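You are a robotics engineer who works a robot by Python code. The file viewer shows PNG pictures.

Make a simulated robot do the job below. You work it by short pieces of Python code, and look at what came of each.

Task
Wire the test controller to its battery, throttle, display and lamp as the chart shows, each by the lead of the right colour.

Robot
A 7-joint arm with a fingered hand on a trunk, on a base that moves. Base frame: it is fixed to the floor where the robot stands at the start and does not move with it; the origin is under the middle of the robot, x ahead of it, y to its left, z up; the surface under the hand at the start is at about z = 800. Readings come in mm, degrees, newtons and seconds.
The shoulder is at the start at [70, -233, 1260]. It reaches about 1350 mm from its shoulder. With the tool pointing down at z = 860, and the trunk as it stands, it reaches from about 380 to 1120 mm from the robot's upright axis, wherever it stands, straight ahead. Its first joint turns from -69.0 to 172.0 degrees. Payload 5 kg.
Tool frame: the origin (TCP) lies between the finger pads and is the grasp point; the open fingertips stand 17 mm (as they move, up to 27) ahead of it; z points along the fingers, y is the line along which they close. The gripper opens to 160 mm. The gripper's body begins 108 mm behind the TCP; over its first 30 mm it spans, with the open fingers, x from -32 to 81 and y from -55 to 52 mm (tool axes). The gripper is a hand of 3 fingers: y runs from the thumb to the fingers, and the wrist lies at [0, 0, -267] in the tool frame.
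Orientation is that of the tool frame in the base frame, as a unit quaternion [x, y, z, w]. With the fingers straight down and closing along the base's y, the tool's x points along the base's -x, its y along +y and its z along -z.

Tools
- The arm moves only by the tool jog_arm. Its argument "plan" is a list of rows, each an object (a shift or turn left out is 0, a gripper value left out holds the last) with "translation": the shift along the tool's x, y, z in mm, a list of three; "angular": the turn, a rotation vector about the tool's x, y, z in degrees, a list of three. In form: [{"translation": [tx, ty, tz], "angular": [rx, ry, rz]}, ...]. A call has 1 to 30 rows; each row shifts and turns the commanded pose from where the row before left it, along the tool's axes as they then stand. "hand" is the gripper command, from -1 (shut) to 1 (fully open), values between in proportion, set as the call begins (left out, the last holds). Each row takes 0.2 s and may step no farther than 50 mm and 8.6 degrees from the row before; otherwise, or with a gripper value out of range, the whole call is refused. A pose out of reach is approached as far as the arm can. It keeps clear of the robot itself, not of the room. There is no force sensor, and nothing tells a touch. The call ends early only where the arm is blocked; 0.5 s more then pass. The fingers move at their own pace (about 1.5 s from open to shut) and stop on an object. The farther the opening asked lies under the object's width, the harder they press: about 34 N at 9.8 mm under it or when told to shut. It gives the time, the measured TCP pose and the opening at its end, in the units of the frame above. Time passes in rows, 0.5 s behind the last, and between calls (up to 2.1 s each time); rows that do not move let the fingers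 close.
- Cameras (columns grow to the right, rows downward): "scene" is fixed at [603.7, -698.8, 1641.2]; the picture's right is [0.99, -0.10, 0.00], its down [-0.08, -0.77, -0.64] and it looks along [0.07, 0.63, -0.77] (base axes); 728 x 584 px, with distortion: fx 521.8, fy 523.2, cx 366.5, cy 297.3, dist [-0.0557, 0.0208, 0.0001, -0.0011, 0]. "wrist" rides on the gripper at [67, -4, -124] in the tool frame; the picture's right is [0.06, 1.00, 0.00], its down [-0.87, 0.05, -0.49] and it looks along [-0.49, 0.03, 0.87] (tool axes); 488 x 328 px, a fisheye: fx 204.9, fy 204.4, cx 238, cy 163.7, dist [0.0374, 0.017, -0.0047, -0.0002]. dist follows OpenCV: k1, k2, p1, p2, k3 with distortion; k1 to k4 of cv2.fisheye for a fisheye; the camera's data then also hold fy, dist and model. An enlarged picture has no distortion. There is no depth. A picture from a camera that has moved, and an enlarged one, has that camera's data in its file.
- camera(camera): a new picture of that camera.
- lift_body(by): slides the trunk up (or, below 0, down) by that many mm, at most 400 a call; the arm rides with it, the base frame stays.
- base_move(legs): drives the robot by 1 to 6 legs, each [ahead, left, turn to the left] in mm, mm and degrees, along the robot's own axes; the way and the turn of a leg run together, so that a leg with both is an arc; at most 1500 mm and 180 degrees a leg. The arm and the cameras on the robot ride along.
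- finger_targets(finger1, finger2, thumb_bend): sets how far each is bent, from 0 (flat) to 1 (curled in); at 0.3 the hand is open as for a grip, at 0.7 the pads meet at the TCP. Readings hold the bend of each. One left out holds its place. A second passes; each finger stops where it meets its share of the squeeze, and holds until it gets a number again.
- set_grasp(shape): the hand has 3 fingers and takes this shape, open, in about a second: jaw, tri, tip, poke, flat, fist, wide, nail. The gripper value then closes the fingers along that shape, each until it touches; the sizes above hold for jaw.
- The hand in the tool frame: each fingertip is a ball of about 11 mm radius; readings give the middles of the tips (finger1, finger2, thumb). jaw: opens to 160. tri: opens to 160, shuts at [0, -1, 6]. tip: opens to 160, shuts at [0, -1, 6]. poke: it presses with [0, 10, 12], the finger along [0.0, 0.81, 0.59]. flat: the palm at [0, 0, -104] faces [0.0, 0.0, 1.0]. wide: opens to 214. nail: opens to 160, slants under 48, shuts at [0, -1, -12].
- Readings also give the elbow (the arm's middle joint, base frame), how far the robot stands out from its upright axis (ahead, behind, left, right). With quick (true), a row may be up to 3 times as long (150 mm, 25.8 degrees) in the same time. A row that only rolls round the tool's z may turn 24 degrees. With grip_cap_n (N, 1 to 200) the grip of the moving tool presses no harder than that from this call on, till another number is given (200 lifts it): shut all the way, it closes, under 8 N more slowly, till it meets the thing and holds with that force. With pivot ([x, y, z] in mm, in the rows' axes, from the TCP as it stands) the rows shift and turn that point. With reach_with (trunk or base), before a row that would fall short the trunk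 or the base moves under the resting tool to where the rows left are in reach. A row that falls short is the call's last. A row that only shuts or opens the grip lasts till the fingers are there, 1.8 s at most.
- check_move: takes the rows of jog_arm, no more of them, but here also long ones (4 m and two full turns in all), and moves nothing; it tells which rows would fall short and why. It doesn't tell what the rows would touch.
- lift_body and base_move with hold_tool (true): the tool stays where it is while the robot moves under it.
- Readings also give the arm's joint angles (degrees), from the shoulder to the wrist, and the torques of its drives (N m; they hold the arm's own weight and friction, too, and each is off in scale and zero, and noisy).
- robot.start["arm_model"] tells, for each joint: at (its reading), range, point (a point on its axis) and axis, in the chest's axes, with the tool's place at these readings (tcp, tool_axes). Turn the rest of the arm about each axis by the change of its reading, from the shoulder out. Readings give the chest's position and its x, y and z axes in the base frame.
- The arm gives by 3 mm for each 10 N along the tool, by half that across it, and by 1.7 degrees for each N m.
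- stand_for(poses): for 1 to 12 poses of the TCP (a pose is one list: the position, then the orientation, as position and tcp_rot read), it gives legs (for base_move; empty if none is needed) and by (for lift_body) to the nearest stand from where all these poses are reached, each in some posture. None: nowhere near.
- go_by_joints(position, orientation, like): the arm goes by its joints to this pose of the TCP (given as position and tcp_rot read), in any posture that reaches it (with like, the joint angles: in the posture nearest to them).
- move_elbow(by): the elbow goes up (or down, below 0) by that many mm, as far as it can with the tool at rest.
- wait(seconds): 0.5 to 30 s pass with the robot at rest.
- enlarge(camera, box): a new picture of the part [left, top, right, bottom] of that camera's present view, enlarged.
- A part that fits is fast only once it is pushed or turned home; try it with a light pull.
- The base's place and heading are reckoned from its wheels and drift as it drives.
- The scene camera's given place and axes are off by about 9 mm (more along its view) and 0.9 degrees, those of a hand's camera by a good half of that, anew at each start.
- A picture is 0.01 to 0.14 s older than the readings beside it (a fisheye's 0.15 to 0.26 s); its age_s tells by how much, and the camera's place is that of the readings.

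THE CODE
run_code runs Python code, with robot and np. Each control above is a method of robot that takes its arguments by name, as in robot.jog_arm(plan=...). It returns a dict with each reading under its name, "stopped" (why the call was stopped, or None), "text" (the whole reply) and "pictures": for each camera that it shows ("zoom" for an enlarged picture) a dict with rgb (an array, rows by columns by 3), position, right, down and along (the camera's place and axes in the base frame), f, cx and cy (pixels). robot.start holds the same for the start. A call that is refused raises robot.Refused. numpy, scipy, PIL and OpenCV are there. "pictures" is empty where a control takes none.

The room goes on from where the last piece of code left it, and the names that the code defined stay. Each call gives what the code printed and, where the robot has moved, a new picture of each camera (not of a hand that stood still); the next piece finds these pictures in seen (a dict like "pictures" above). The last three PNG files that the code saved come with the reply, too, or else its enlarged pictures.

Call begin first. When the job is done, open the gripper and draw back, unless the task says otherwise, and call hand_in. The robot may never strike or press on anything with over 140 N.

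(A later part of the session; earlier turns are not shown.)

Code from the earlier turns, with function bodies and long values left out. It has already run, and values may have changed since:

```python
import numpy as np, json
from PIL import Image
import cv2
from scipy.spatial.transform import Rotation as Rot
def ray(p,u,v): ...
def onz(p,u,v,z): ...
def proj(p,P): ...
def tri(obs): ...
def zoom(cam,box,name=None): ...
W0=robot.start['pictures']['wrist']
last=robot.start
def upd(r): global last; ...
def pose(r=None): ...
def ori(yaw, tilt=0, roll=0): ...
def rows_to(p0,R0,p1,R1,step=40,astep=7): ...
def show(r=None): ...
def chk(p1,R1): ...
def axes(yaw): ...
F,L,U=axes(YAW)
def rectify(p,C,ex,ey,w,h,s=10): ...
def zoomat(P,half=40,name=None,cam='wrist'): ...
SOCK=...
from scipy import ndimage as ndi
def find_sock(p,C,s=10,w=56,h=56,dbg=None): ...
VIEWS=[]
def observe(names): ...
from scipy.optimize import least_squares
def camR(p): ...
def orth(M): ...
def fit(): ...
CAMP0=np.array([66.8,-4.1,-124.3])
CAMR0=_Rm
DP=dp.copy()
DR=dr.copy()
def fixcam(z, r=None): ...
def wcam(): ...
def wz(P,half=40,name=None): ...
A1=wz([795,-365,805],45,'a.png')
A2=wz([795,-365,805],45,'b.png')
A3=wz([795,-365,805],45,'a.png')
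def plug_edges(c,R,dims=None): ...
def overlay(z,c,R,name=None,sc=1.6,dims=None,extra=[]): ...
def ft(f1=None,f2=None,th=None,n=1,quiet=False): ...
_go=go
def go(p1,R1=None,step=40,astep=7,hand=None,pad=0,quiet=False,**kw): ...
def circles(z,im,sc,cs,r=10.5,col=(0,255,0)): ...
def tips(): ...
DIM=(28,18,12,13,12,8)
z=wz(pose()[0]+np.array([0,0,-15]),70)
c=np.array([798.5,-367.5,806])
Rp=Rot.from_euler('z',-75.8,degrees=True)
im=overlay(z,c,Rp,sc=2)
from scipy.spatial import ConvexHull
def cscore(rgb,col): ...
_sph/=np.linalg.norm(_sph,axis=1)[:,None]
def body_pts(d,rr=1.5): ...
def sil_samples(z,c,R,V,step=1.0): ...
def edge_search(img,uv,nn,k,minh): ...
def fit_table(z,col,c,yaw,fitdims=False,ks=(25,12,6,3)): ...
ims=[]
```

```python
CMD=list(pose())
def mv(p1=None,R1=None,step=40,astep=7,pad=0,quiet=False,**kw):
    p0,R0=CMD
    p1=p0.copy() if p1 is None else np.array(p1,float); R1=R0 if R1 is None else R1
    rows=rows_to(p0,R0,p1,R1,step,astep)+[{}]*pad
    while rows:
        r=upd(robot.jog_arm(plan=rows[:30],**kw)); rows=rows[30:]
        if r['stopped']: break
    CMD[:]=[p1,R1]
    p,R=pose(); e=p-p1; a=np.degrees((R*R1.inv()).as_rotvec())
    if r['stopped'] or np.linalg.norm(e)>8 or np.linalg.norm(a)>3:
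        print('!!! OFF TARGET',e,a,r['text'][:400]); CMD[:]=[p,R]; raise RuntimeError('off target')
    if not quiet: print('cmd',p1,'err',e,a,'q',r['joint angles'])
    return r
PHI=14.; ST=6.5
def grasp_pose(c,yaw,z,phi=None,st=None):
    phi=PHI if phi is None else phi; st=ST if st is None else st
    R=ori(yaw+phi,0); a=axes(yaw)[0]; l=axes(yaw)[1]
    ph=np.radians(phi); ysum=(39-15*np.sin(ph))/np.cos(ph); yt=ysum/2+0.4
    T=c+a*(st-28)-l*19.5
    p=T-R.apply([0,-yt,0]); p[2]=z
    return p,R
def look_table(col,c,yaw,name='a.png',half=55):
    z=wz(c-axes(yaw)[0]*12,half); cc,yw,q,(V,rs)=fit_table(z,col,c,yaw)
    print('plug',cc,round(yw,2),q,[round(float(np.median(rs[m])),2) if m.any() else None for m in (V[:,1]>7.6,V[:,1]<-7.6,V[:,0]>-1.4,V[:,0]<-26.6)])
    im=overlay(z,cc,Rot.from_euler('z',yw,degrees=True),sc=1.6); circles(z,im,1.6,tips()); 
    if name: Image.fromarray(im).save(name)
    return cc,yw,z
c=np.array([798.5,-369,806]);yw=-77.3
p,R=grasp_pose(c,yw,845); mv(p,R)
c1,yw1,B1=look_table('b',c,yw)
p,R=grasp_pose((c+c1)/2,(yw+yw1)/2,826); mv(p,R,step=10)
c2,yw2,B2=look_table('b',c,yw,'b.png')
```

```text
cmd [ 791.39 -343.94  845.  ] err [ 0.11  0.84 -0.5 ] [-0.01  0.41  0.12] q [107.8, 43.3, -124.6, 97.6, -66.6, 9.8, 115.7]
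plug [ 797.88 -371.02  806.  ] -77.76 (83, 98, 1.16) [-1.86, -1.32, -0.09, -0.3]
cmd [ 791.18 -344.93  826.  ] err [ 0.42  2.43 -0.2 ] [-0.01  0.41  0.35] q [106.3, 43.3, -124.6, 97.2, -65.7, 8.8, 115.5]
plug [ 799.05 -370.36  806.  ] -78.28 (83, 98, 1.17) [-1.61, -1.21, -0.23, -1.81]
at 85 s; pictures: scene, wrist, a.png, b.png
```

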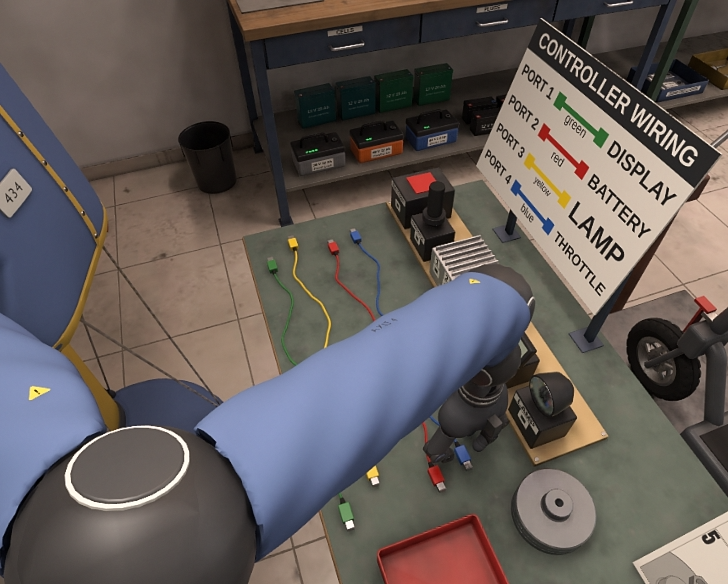

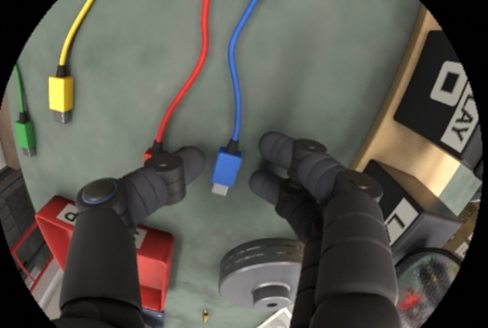

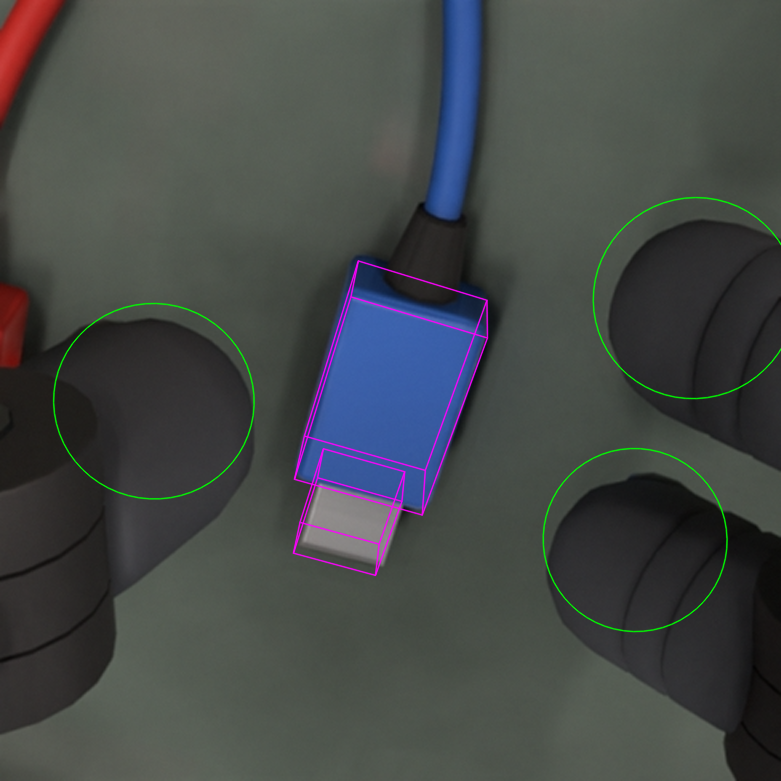

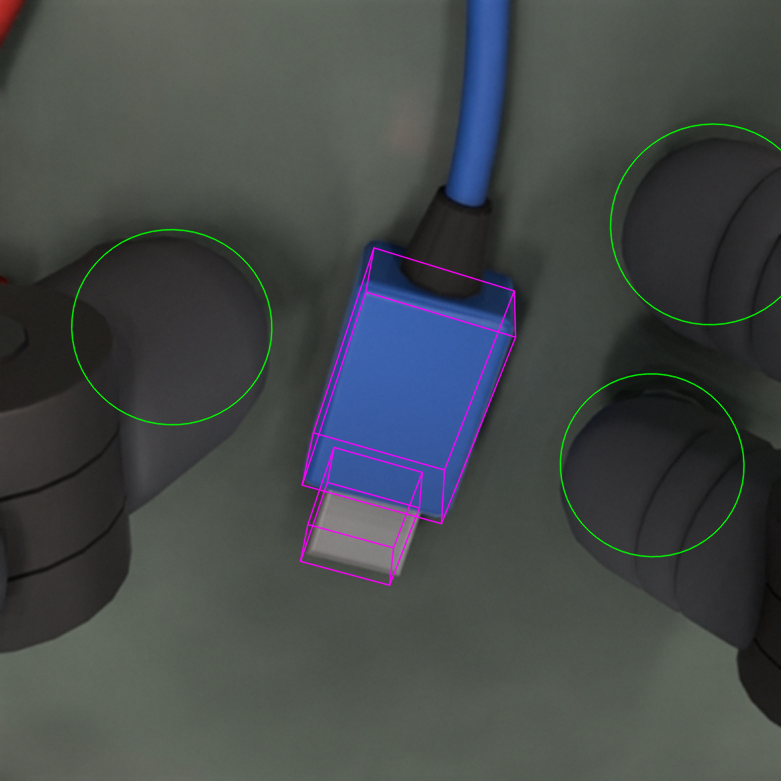

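```python
Zs=[A1,A2,A3,z,B1,B2]
def joint_fit(Zs,col,x):
    imgs=[cv2.GaussianBlur(cscore(zz['rgb'],col),(0,0),1.0) for zz in Zs]
    for k in (20,12,8,5,3):
        data=[]
        for i,zz in enumerate(Zs):
            R=Rot.from_euler('z',x[3]+x[7+4*i+3],degrees=True); cc=x[:3]+x[7+4*i:10+4*i]
            V,nn=sil_samples(zz,cc,R,body_pts(x[4:7],1.0)); uv=proj(zz,cc+R.apply(V)); t,ok=edge_search(imgs[i],uv,nn,k,0.025)
            ok&=~((V[:,0]<-x[4]+2)&(abs(V[:,1])<6))
            data.append((V[ok]/x[4:7],nn[ok],(uv+nn*t[:,None])[ok]))
        def f(x):
            o=[((proj(zz,x[:3]+x[7+4*i:10+4*i]+Rot.from_euler('z',x[3]+x[7+4*i+3],degrees=True).apply(data[i][0]*x[4:7]))-data[i][2])*data[i][1]).sum(1)/3 for i,zz in enumerate(Zs)]
            return np.concatenate(o+[(x[7:].reshape(-1,4)/[0.8,0.8,0.8,0.2]).ravel()])
        s=least_squares(f,x,loss='soft_l1'); x=s.x
    print(x[:7],np.median(abs(s.fun))*3); print(x[7:].reshape(-1,4)); return x
x=joint_fit(Zs,'b',np.concatenate([[798.5,-369,807,-76,28,18,14],np.zeros(24)]))
DIM=(x[4],x[5],x[6],12,12,8)
ims=[cv2.resize(overlay(zz,x[:3]+x[7+4*i:10+4*i],Rot.from_euler('z',x[3],degrees=True)),(650,650)) for i,zz in enumerate(Zs)]
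Image.fromarray(np.vstack([np.hstack(ims[:2]),np.hstack([ims[2],ims[5]])])).save('a.png')
```

```text
[ 797.57 -367.37  809.75  -76.42   28.12   18.07   12.69] 0.24893013792899105
[[-0.41 -0.38  0.2   0.02]
 [ 0.22  1.57 -0.88  0.  ]
 [-0.47  0.89 -0.3  -0.1 ]
 [ 0.58 -0.56  0.25 -0.  ]
 [-0.46 -0.89  0.3   0.06]
 [ 0.62  0.08  0.16  0.01]]
at 85 s; pictures: a.png
```

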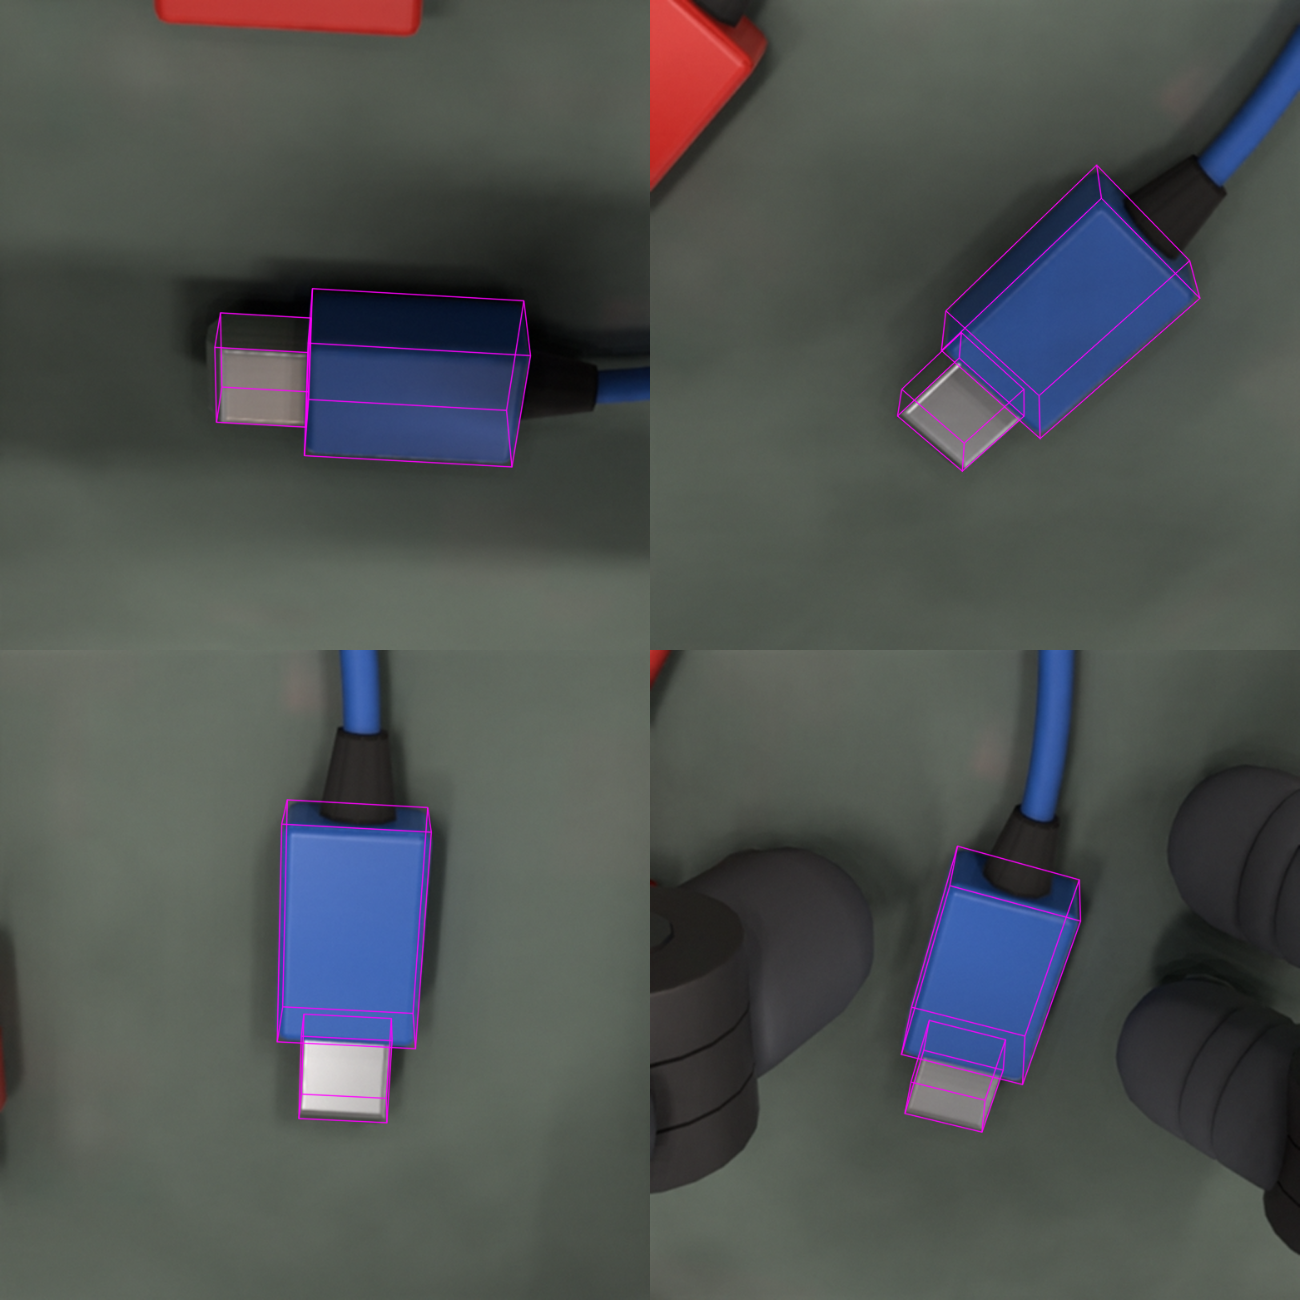

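```python
DIM=(28,18,13,11.5,12,8); ZP=809.7
CT=CAMP0+CAMR0.apply(DP); CR=CAMR0*Rot.from_rotvec(np.radians(DR))
def setcam(z,p,R):
    z=dict(z); M=(R*CR).as_matrix(); z.update(position=p+R.apply(CT),right=M[:,0],down=M[:,1],along=M[:,2]); return z
def cz(P,half=40,name=None):
    c=setcam(W0,*CMD); u,v=proj(c,np.array(P,float))[0]
    u=np.clip(u,half,488-half);v=np.clip(v,half,328-half)
    return setcam(zoom('wrist',[u-half,v-half,u+half,v+half],name),*CMD)
def tips():
    p,R=CMD; return p+R.apply(np.array(last['fingertips']))
def fit_plug(z,col,c,R,free='xyzY',ks=(20,10,5,3),mask=None):
    img=cv2.GaussianBlur(cscore(z['rgb'],col),(0,0),1.0); V0=body_pts(DIM,1.0)
    idx=['xyzRPY'.index(a) for a in free]
    def ap(x):
        d=np.zeros(6); d[idx]=x
        return c+d[:3],R*Rot.from_rotvec(np.radians(d[3:]))
    x=np.zeros(len(idx))
    for k in ks:
        cc,RR=ap(x)
        V,nn=sil_samples(z,cc,RR,V0,0.7); uv=proj(z,cc+RR.apply(V)); t,ok=edge_search(img,uv,nn,k,0.025)
        ok&=~((V[:,0]<-DIM[0]+2)&(abs(V[:,1])<6))
        if mask is not None: ok&=mask(V)
        tg=uv+nn*t[:,None]
        def f(x):
            cc,RR=ap(x); return np.concatenate([((proj(z,cc+RR.apply(V[ok]))-tg[ok])*nn[ok]).sum(1),x*0.05])
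        s=least_squares(f,x,loss='cauchy',f_scale=max(0.7,k/6)); x=s.x
    cc,RR=ap(x)
    return cc,RR,(int(ok.sum()),len(ok),round(float(np.median(abs(s.fun))),2))
def ypr(R): return R.as_euler('ZYX',degrees=True)
def look_table(col,c,yaw,name='a.png',half=50,free='xyzY'):
    z=cz(c-axes(yaw)[0]*12,half); cc,RR,q=fit_plug(z,col,c,Rot.from_euler('z',yaw,degrees=True),free)
    print('plug',cc,round(ypr(RR)[0],2),q)
    if name:
        im=overlay(z,cc,RR,sc=1.6); circles(z,im,1.6,tips()); Image.fromarray(im).save(name)
    return cc,ypr(RR)[0],z
c,yw,_=look_table('b',np.array([798,-368.5,ZP]),-76.4,None,free='xyY')
p,R=grasp_pose(c,yw,826); mv(p,R)
for zz in [826,824,822.5,821,819.5]:
    mv([p[0],p[1],zz],quiet=True); print(zz,last['position'],last['fingertips'],last['joint torques'])
    look_table('b',c,yw,'a.png',free='xyY')
```

```text
plug [ 797.95 -369.75  809.7 ] -76.81 (130, 148, 0.25)
cmd [ 790.63 -344.76  826.  ] err [-0.43  1.66  0.  ] [0.08 0.35 0.04] q [106.2, 43.3, -124.6, 97.3, -65.6, 8.7, 115.1]
826 [790.1, -343.1, 826.1] [[14.6, 29.3, 7.3], [-15.3, 26.6, 6.3], [0.0, -27.3, 5.1]] [49.33, -4.52, 17.93, -5.2, -0.94, -0.03, -0.24]
plug [ 798.51 -369.99  809.7 ] -76.53 (130, 148, 0.38)
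824 [790.5, -342.0, 823.8] [[14.6, 29.3, 7.3], [-15.3, 26.6, 6.3], [0.0, -27.3, 5.1]] [49.46, -4.21, 18.1, -5.14, -0.74, 0.11, -0.09]
plug [ 798.03 -368.98  809.7 ] -76.1 (130, 148, 0.42)
822.5 [790.6, -343.1, 822.9] [[14.6, 29.3, 7.3], [-15.3, 26.6, 6.3], [0.0, -27.3, 5.1]] [48.34, -3.58, 17.92, -4.47, -0.69, 0.02, -0.23]
plug [ 798.   -369.05  809.7 ] -76.13 (130, 148, 0.42)
821 [790.7, -342.7, 821.6] [[14.6, 29.3, 7.3], [-15.3, 26.6, 6.3], [0.0, -27.3, 5.1]] [48.26, -4.99, 17.96, -5.55, -0.68, -0.14, -0.16]
plug [ 797.78 -369.15  809.7 ] -76.03 (130, 148, 0.45)
819.5 [790.4, -341.8, 818.9] [[14.6, 29.3, 7.3], [-15.3, 26.6, 6.3], [0.0, -27.3, 5.1]] [48.65, -4.41, 17.63, -5.41, -0.64, -0.09, -0.15]
plug [ 797.92 -369.97  809.7 ] -76.27 (130, 148, 0.33)
at 88 s; pictures: scene, wrist, a.png
```

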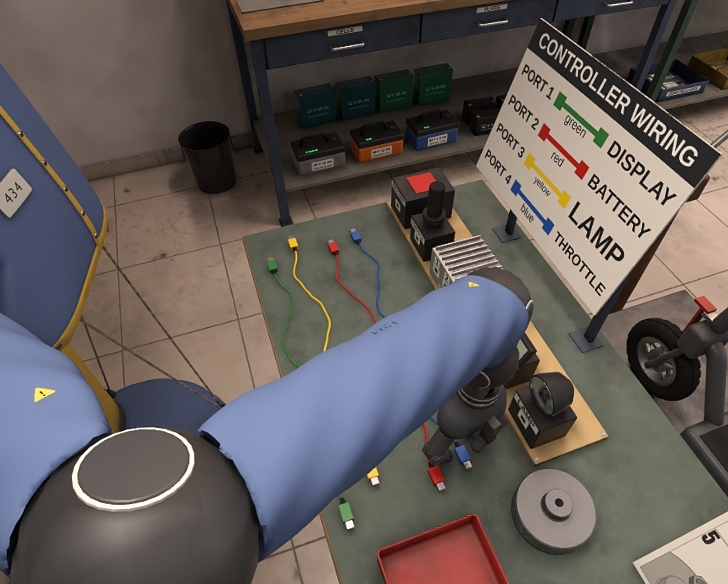

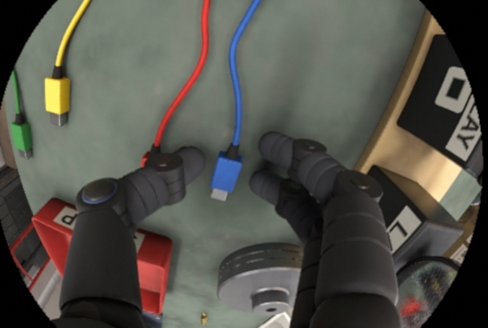

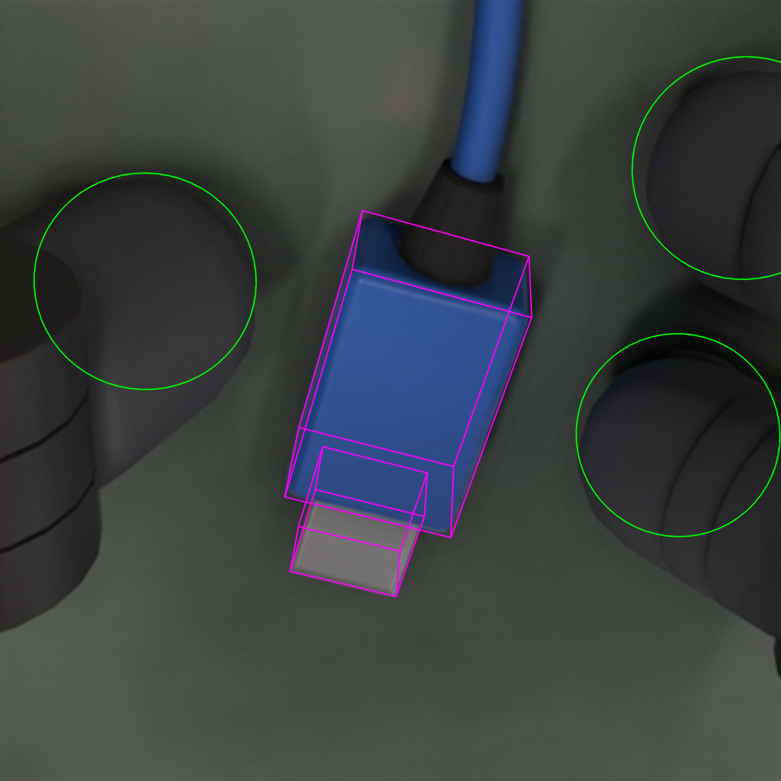

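```python
f0=np.array(last['fingertips'])
for zz in [818.3,817.1,816,815]:
    mv([p[0],p[1],zz],quiet=True); print(zz,last['position'],last['fingertips'],last['joint torques'])
    look_table('b',c,yw,'a.png',free='xyY')
    look_table('b',c,yw,None,free='xyzY')
    if np.abs(np.array(last['fingertips'])-f0).max()>0.01: break
```

```text
818.3 [790.9, -340.9, 819.7] [[14.6, 29.3, 7.3], [-15.3, 26.6, 6.3], [0.0, -27.3, 5.1]] [47.32, -4.01, 17.45, -5.04, -0.74, 0.14, -0.13]
plug [ 798.58 -370.45  809.7 ] -76.31 (130, 148, 0.36)
plug [ 799.53 -372.38  806.85] -76.82 (130, 148, 0.34)
817.1 [789.8, -343.1, 818.2] [[14.9, 31.1, 6.1], [-14.8, 25.6, 6.7], [0.0, -27.3, 5.1]] [45.21, -3.86, 16.64, -4.28, -0.93, 0.13, -0.17]
plug [ 797.49 -369.34  809.7 ] -76.16 (130, 148, 0.45)
plug [ 798.47 -371.48  806.53] -76.84 (130, 148, 0.28)
at 89 s; pictures: scene, wrist, a.png
```

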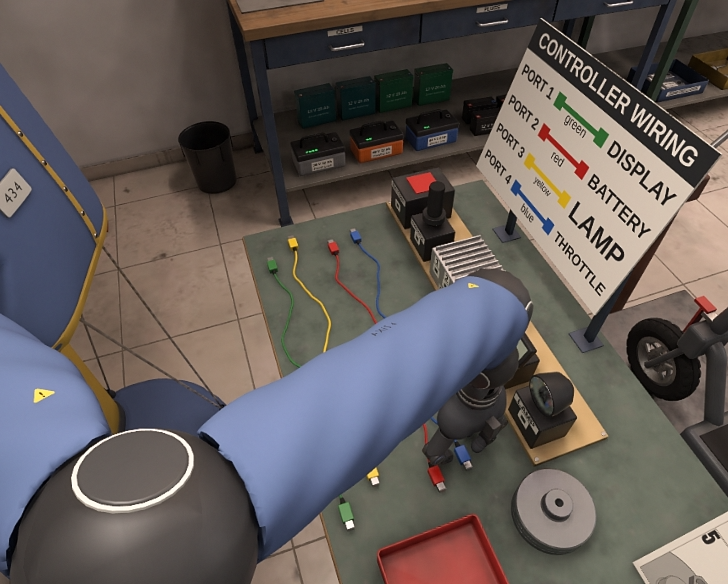

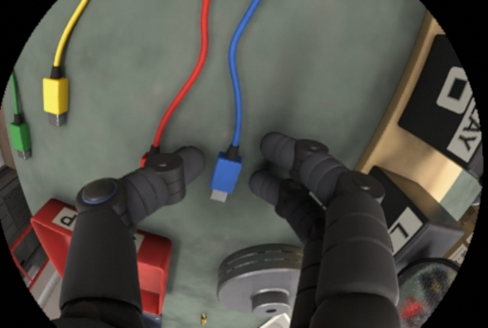

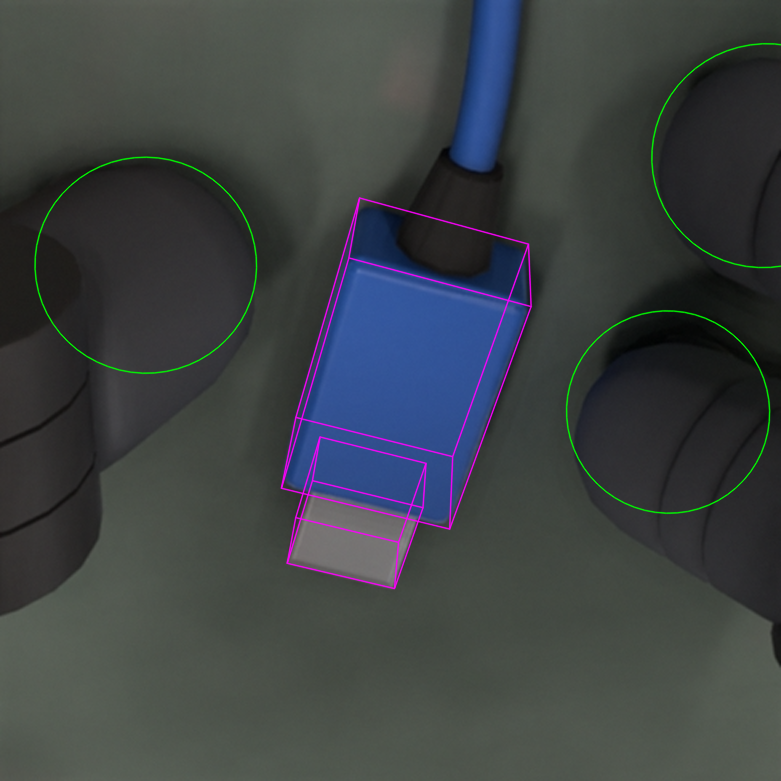

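```python
ZP=806.7
ft(None,0.645,0.645)
look_table('b',np.array([798.5,-371.5,ZP]),-76.8,'a.png')
ft(None,0.73,0.73,n=1)
ft(None,None,None) if False else upd(robot.wait(seconds=1)); print(last['bend'],last['fingertips'],last['position'],last['joint torques'])
c,yw,_=look_table('b',np.array([798.5,-371.5,ZP]),-76.8,'b.png')
```

```text
(None, 0.645, 0.645) [0.6, 0.63, 0.61] [[14.3, 30.6, 6.5], [-15.5, 24.6, 6.5], [0.0, -27.3, 5.1]] 45.7
plug [ 799.89 -372.61  804.71] -77.86 (130, 148, 0.34)
(None, 0.73, 0.73) [0.6, 0.66, 0.68] [[14.3, 30.6, 6.5], [-15.4, 18.0, 6.2], [0.0, -14.1, 4.0]] 31.5
[0.6, 0.67, 0.68] [[15.3, 29.7, 7.1], [-14.6, 16.3, 6.1], [0.0, -14.1, 4.0]] [790.7, -342.4, 818.8] [45.05, -3.65, 15.2, -3.0, -1.03, 0.22, -0.27]
plug [ 797.44 -369.14  809.63] -86.39 (76, 148, 0.52)
at 93 s; pictures: scene, wrist, a.png, b.png
```

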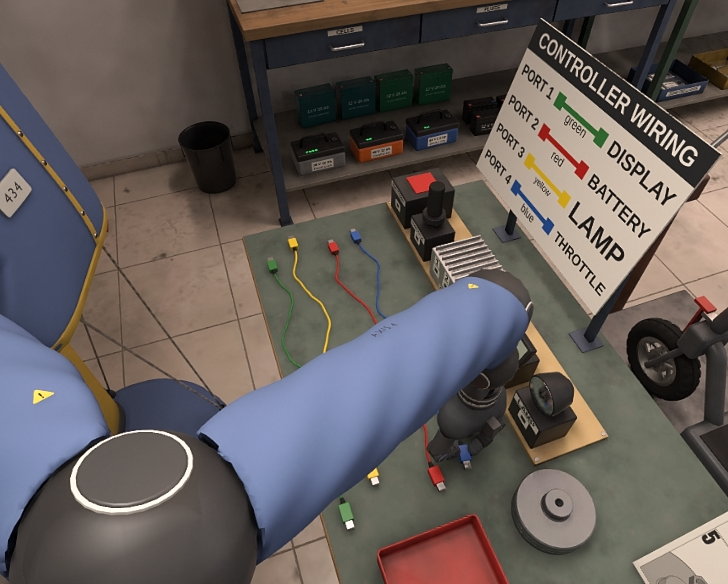

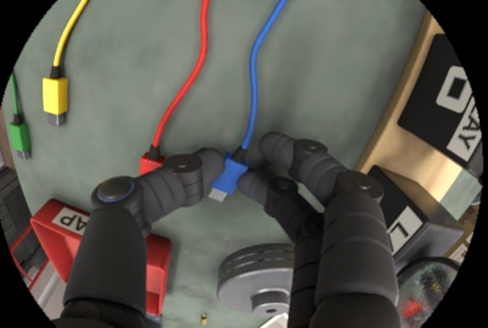

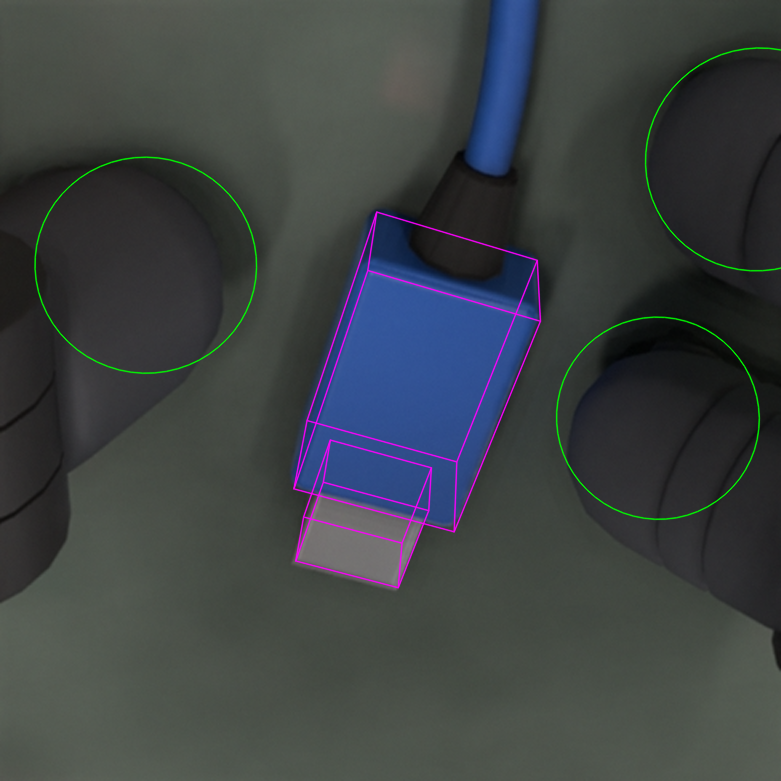

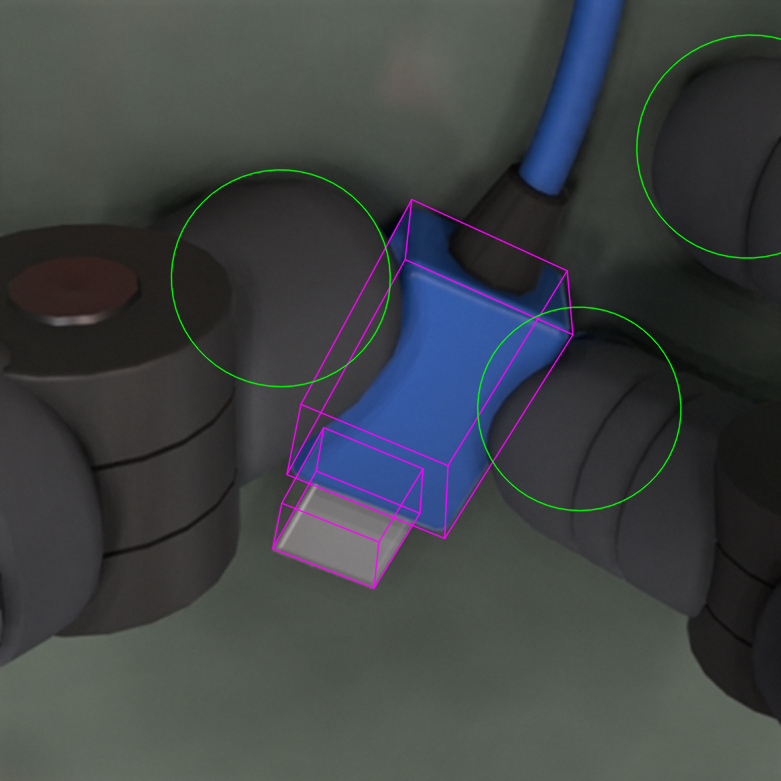

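```python
p=CMD[0].copy()
mv([p[0],p[1],832],step=4); print(last['bend'],last['fingertips'])
def look_hand(col,c,R,name='a.png',half=45,free='xyzRPY',ks=(20,10,5,3),mask=None):
    z=cz(c+R.apply([-8,0,0]),half); cc,RR,q=fit_plug(z,col,c,R,free,ks,mask)
    print('plug',cc,ypr(RR),q,'in tool',CMD[1].inv().apply(cc-CMD[0]))
    if name:
        im=overlay(z,cc,RR,sc=1.6); Image.fromarray(np.hstack([im,cv2.resize(z['rgb'],None,fx=1.6,fy=1.6,interpolation=cv2.INTER_CUBIC)])).save(name)
    return cc,RR,z
c_,R_,z=look_hand('b',c+[0,0,11],Rot.from_euler('z',yw,degrees=True),free='xyzY')
zoomat(c_,40,'b.png',cam='scene')
```

```text
cmd [ 790.63 -344.76  832.  ] err [-0.03  1.56  1.8 ] [ 0.24  0.39 -0.02] q [106.5, 43.5, -124.0, 97.4, -66.4, 8.9, 115.0]
[0.6, 0.67, 0.68] [[15.1, 29.0, 7.2], [-14.6, 16.3, 6.1], [0.0, -14.1, 4.0]]
plug [ 797.29 -369.    824.67] [-86.14   0.     0.  ] (74, 148, 0.41) in tool [-24.61  -5.15   7.33]
at 94 s; pictures: scene, wrist, a.png, b.png
```

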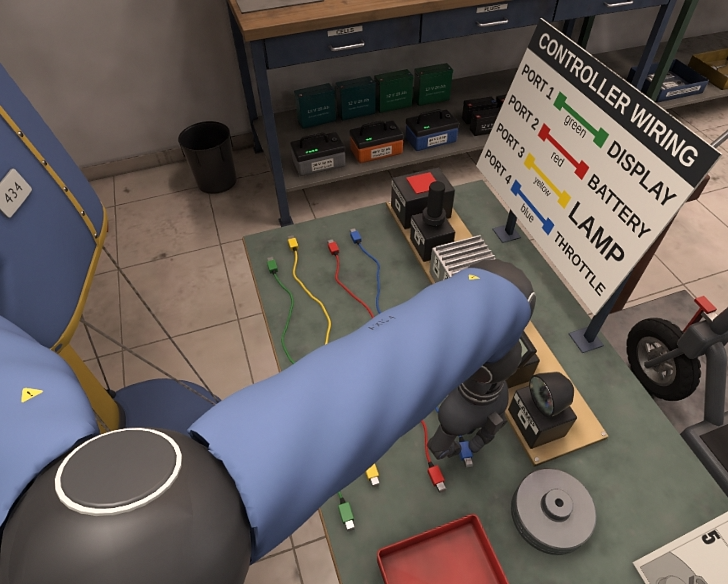

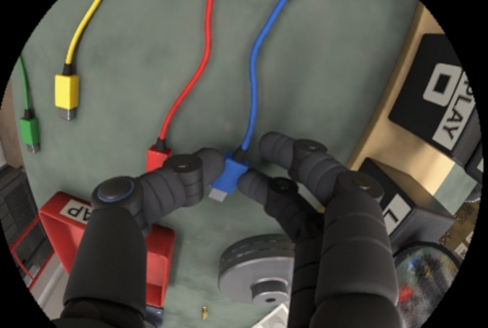

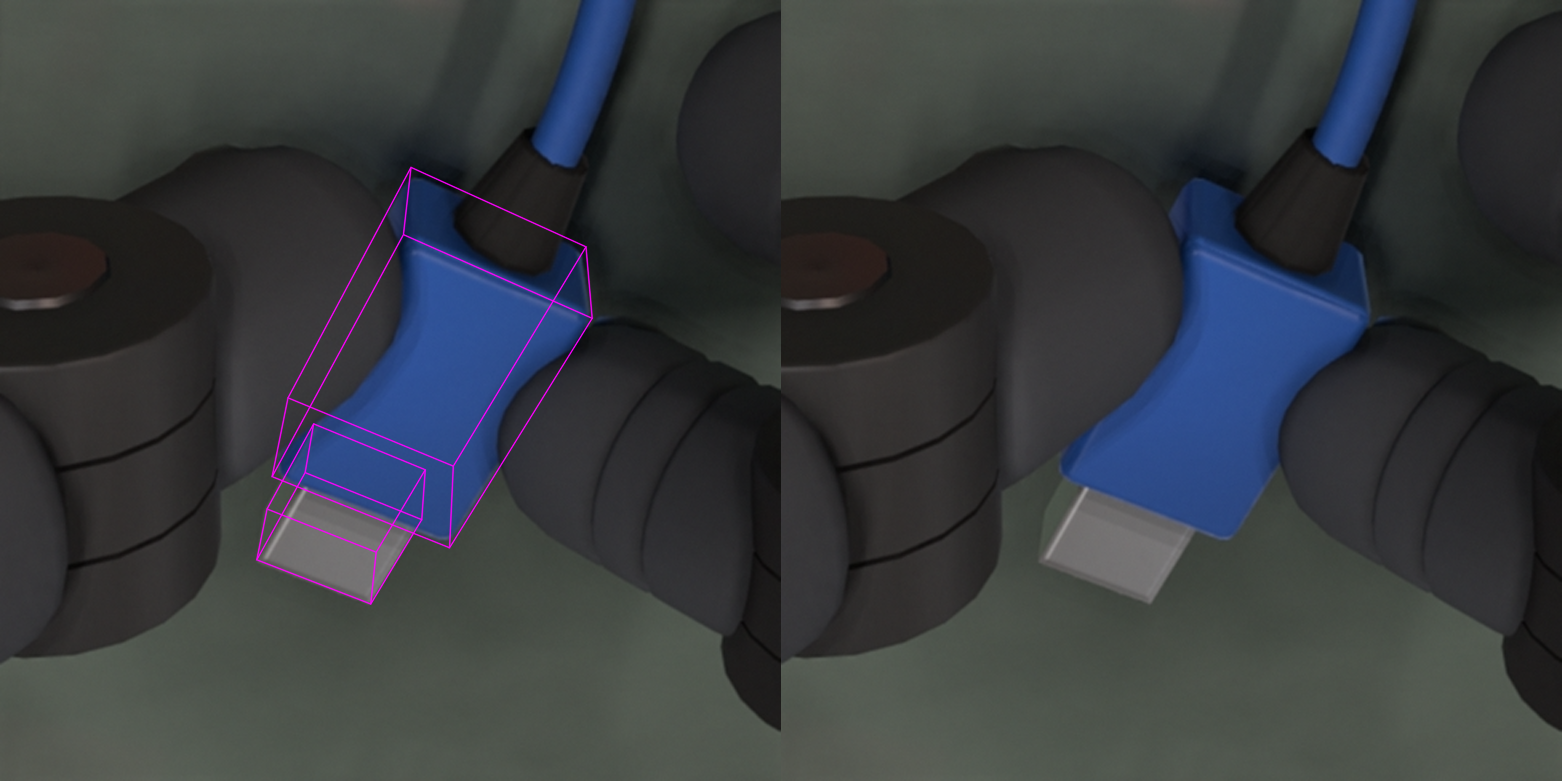

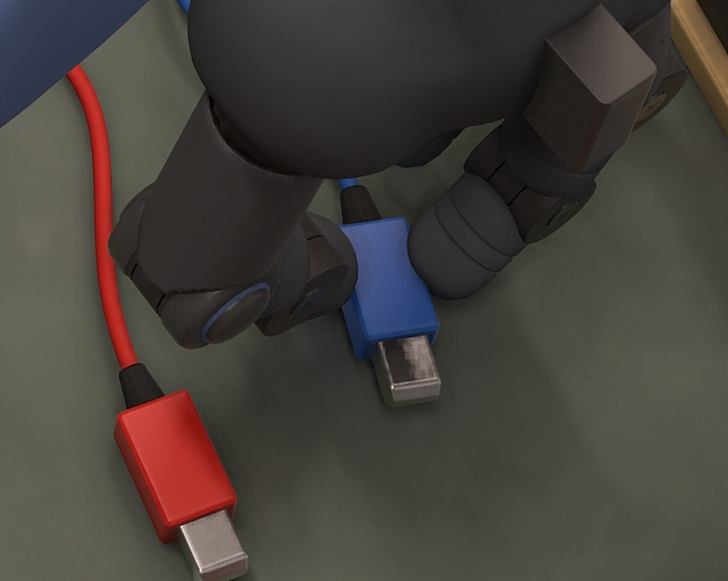

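```python
HELD=[CMD[1].inv().apply(c_-CMD[0]),CMD[1].inv()*R_]
def held(): return CMD[0]+CMD[1].apply(HELD[0]),CMD[1]*HELD[1]
def plug_to(c,R,**kw):
    Rt=R*HELD[1].inv(); return mv(np.array(c)-Rt.apply(HELD[0]),Rt,**kw)
Pm=np.array([SOCK[n] for n in '1234DBT']); k=np.polyfit(Pm[:,1],Pm[:,0],1); YAW=float(np.degrees(np.arctan(-k[0]))); F,L,U=axes(YAW)
print(YAW,[round(float(SOCK[n]@F),1) for n in SOCK])
RZ=lambda y:Rot.from_euler('z',y,degrees=True)
plug_to([795,-365,880],RZ(-80),step=15)
plug_to([765,-290,890],RZ(-35),step=15,astep=5)
plug_to([770,-140,880],RZ(YAW),step=15,astep=5)
print(last['bend'],last['fingertips'])
c_,R_,z=look_hand('b',*held(),free='xyzY')
```

```text
13.198307366026064 [799.2, 799.4, 799.6, 799.7, 799.3, 799.4, 800.0, 798.6]
cmd [ 785.78 -341.6   887.33] err [0.12 2.7  0.67] [ 0.11  0.2  -0.05] q [110.9, 43.9, -123.6, 99.5, -69.2, 11.5, 110.1]
cmd [ 741.94 -279.98  897.33] err [-2.14  1.58  1.47] [-0.2   0.25  0.42] q [114.8, 40.9, -126.6, 107.9, -66.0, 11.5, 74.9]
cmd [ 747.15 -150.51  887.33] err [ 0.65  4.21 -0.23] [-0.03  0.47 -0.16] q [113.7, 28.2, -126.6, 106.4, -61.0, 13.3, 38.6]
[0.6, 0.67, 0.68] [[15.1, 29.0, 7.2], [-14.6, 16.3, 6.1], [0.0, -14.1, 4.0]]
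plug [ 770.51 -139.44  879.34] [13.65  0.    0.  ] (72, 148, 0.29) in tool [-25.36  -5.01   7.99]
at 100 s; pictures: scene, wrist, a.png
```

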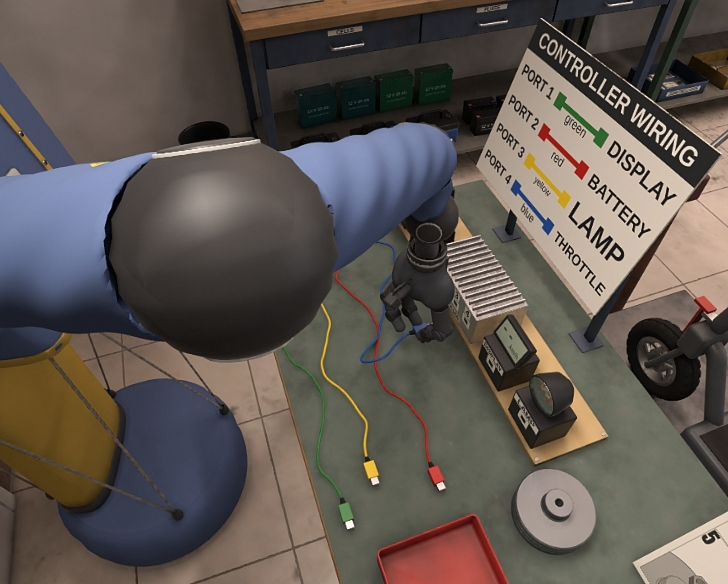

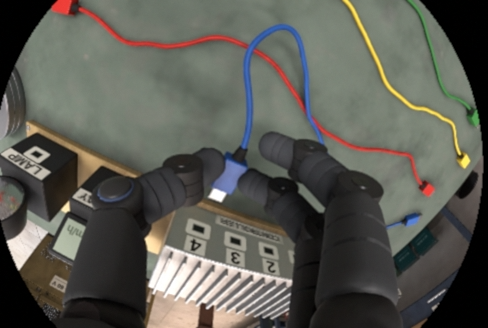

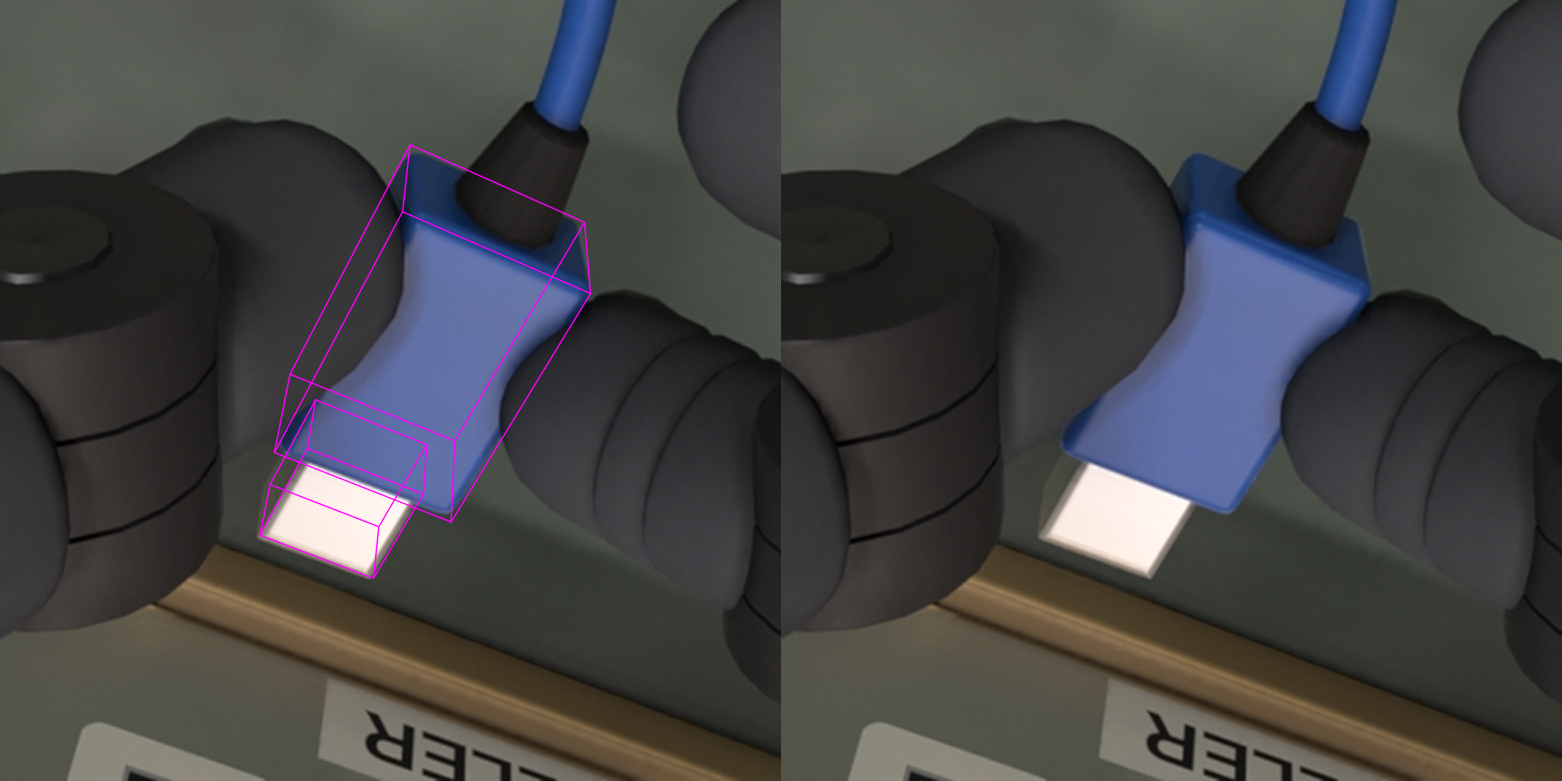

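```python
def sync(w=0.7):
    p,R=pose(); CMD[0]=CMD[0]+w*(p-CMD[0]); CMD[1]=Rot.from_rotvec(w*(R*CMD[1].inv()).as_rotvec())*CMD[1]
sync()
def sock_samples(bw=28,bh=22,hw=13.3,hh=9.3):
    P=[];N=[];sg=[];grp=[]
    for gi,(w,h,m,s) in enumerate([(bw,bh,4,1),(hw,hh,1,-1)]):
        for si,(n,e,a,b) in enumerate([(L,U,w/2,h/2),(-L,U,w/2,h/2),(U,L,h/2,w/2),(-U,L,h/2,w/2)]):
            for t in np.arange(-b+m,b-m+0.01,0.5): P.append(n*a+e*t);N.append((n,e));sg.append(s);grp.append(gi*4+si)
    return np.array(P),np.array(N),np.array(sg),np.array(grp)
def fit_sock(z,C,free='xyz',ks=(8,4,2),init=True,verbose=True):
    if init: C=find_sock(z,C,w=44,h=40)[3]
    P,N,sg,grp=sock_samples(); g=cv2.GaussianBlur(z['rgb'].astype(np.float32).mean(2),(0,0),0.8); C=C.copy()
    for k in ks:
        uv=proj(z,C+P); t=proj(z,C+P+N[:,1]*0.1)-uv; nn=np.stack([t[:,1],-t[:,0]],1); nn/=np.linalg.norm(nn,axis=1)[:,None]
        nn*=np.sign(((proj(z,C+P+N[:,0]*0.1)-uv)*nn).sum(1))[:,None]*sg[:,None]
        tt,ok=edge_search(g,uv,nn,k,3.0); tg=uv+nn*tt[:,None]
        w=np.where(grp<4,1,0.25)
        f=lambda x:(((proj(z,x+P)-tg)*nn).sum(1)*w)[ok]
        s=least_squares(f,C,loss='cauchy',f_scale=0.5); C=s.x
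    rs=((proj(z,C+P)-tg)*nn).sum(1)*sg
    if verbose: print('sock',C,[(int((ok&(grp==i)).sum()),round(float(np.median(rs[ok&(grp==i)])),2)) if (ok&(grp==i)).any() else None for i in range(8)])
    return C
def sock_edges(C,w=13,h=9):
    V=[C+L*a*w/2+U*b*h/2 for a,b in[(-1,-1),(1,-1),(1,1),(-1,1)]]; return [(V[i],V[(i+1)%4]) for i in range(4)]
HELD=[CMD[1].inv().apply(np.array([0,0,0.]))+np.array([-25.2,-5.05,7.9]),HELD[1]]
plug_to(SOCK['4']-F*40+U*0,RZ(YAW),step=10)
z=cz(SOCK['4'],35); C=fit_sock(z,SOCK['4']); print(C-SOCK['4'])
Image.fromarray(overlay(z,*held(),extra=sock_edges(C)+sock_edges(C,28,22))).save('a.png')
z=cz(SOCK['3'],35); C3=fit_sock(z,SOCK['3']); print(C3-SOCK['3'])
c_,R_,zp=look_hand('b',*held(),name='b.png')
zoomat(SOCK['4']-F*25,45,'c.png',cam='scene')
```

```text
cmd [ 785.68 -133.04  861.68] err [-0.18 -0.96 -0.28] [-0.04 -0.25  0.31] q [110.7, 25.4, -126.6, 100.4, -60.1, 13.1, 35.8]
sock [ 848.13 -111.61  855.94] [(29, 0.03), (29, 0.03), (41, -0.08), (41, -0.09), (15, 0.85), (15, 1.2), (23, 1.24), (23, 0.33)]
[0.25 1.36 2.16]
sock [837.71 -67.47 856.18] [(29, 0.14), (29, 0.14), (41, -0.15), (41, -0.17), (15, 0.62), (15, 1.16), (23, 1.1), (23, 0.32)]
[0.51 0.25 2.37]
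plug [ 806.16 -123.37  862.38] [ 12.8  -27.13   8.52] (72, 148, 0.36) in tool [-22.22  -4.41  -0.7 ]
at 102 s; pictures: scene, wrist, a.png, b.png, c.png
```

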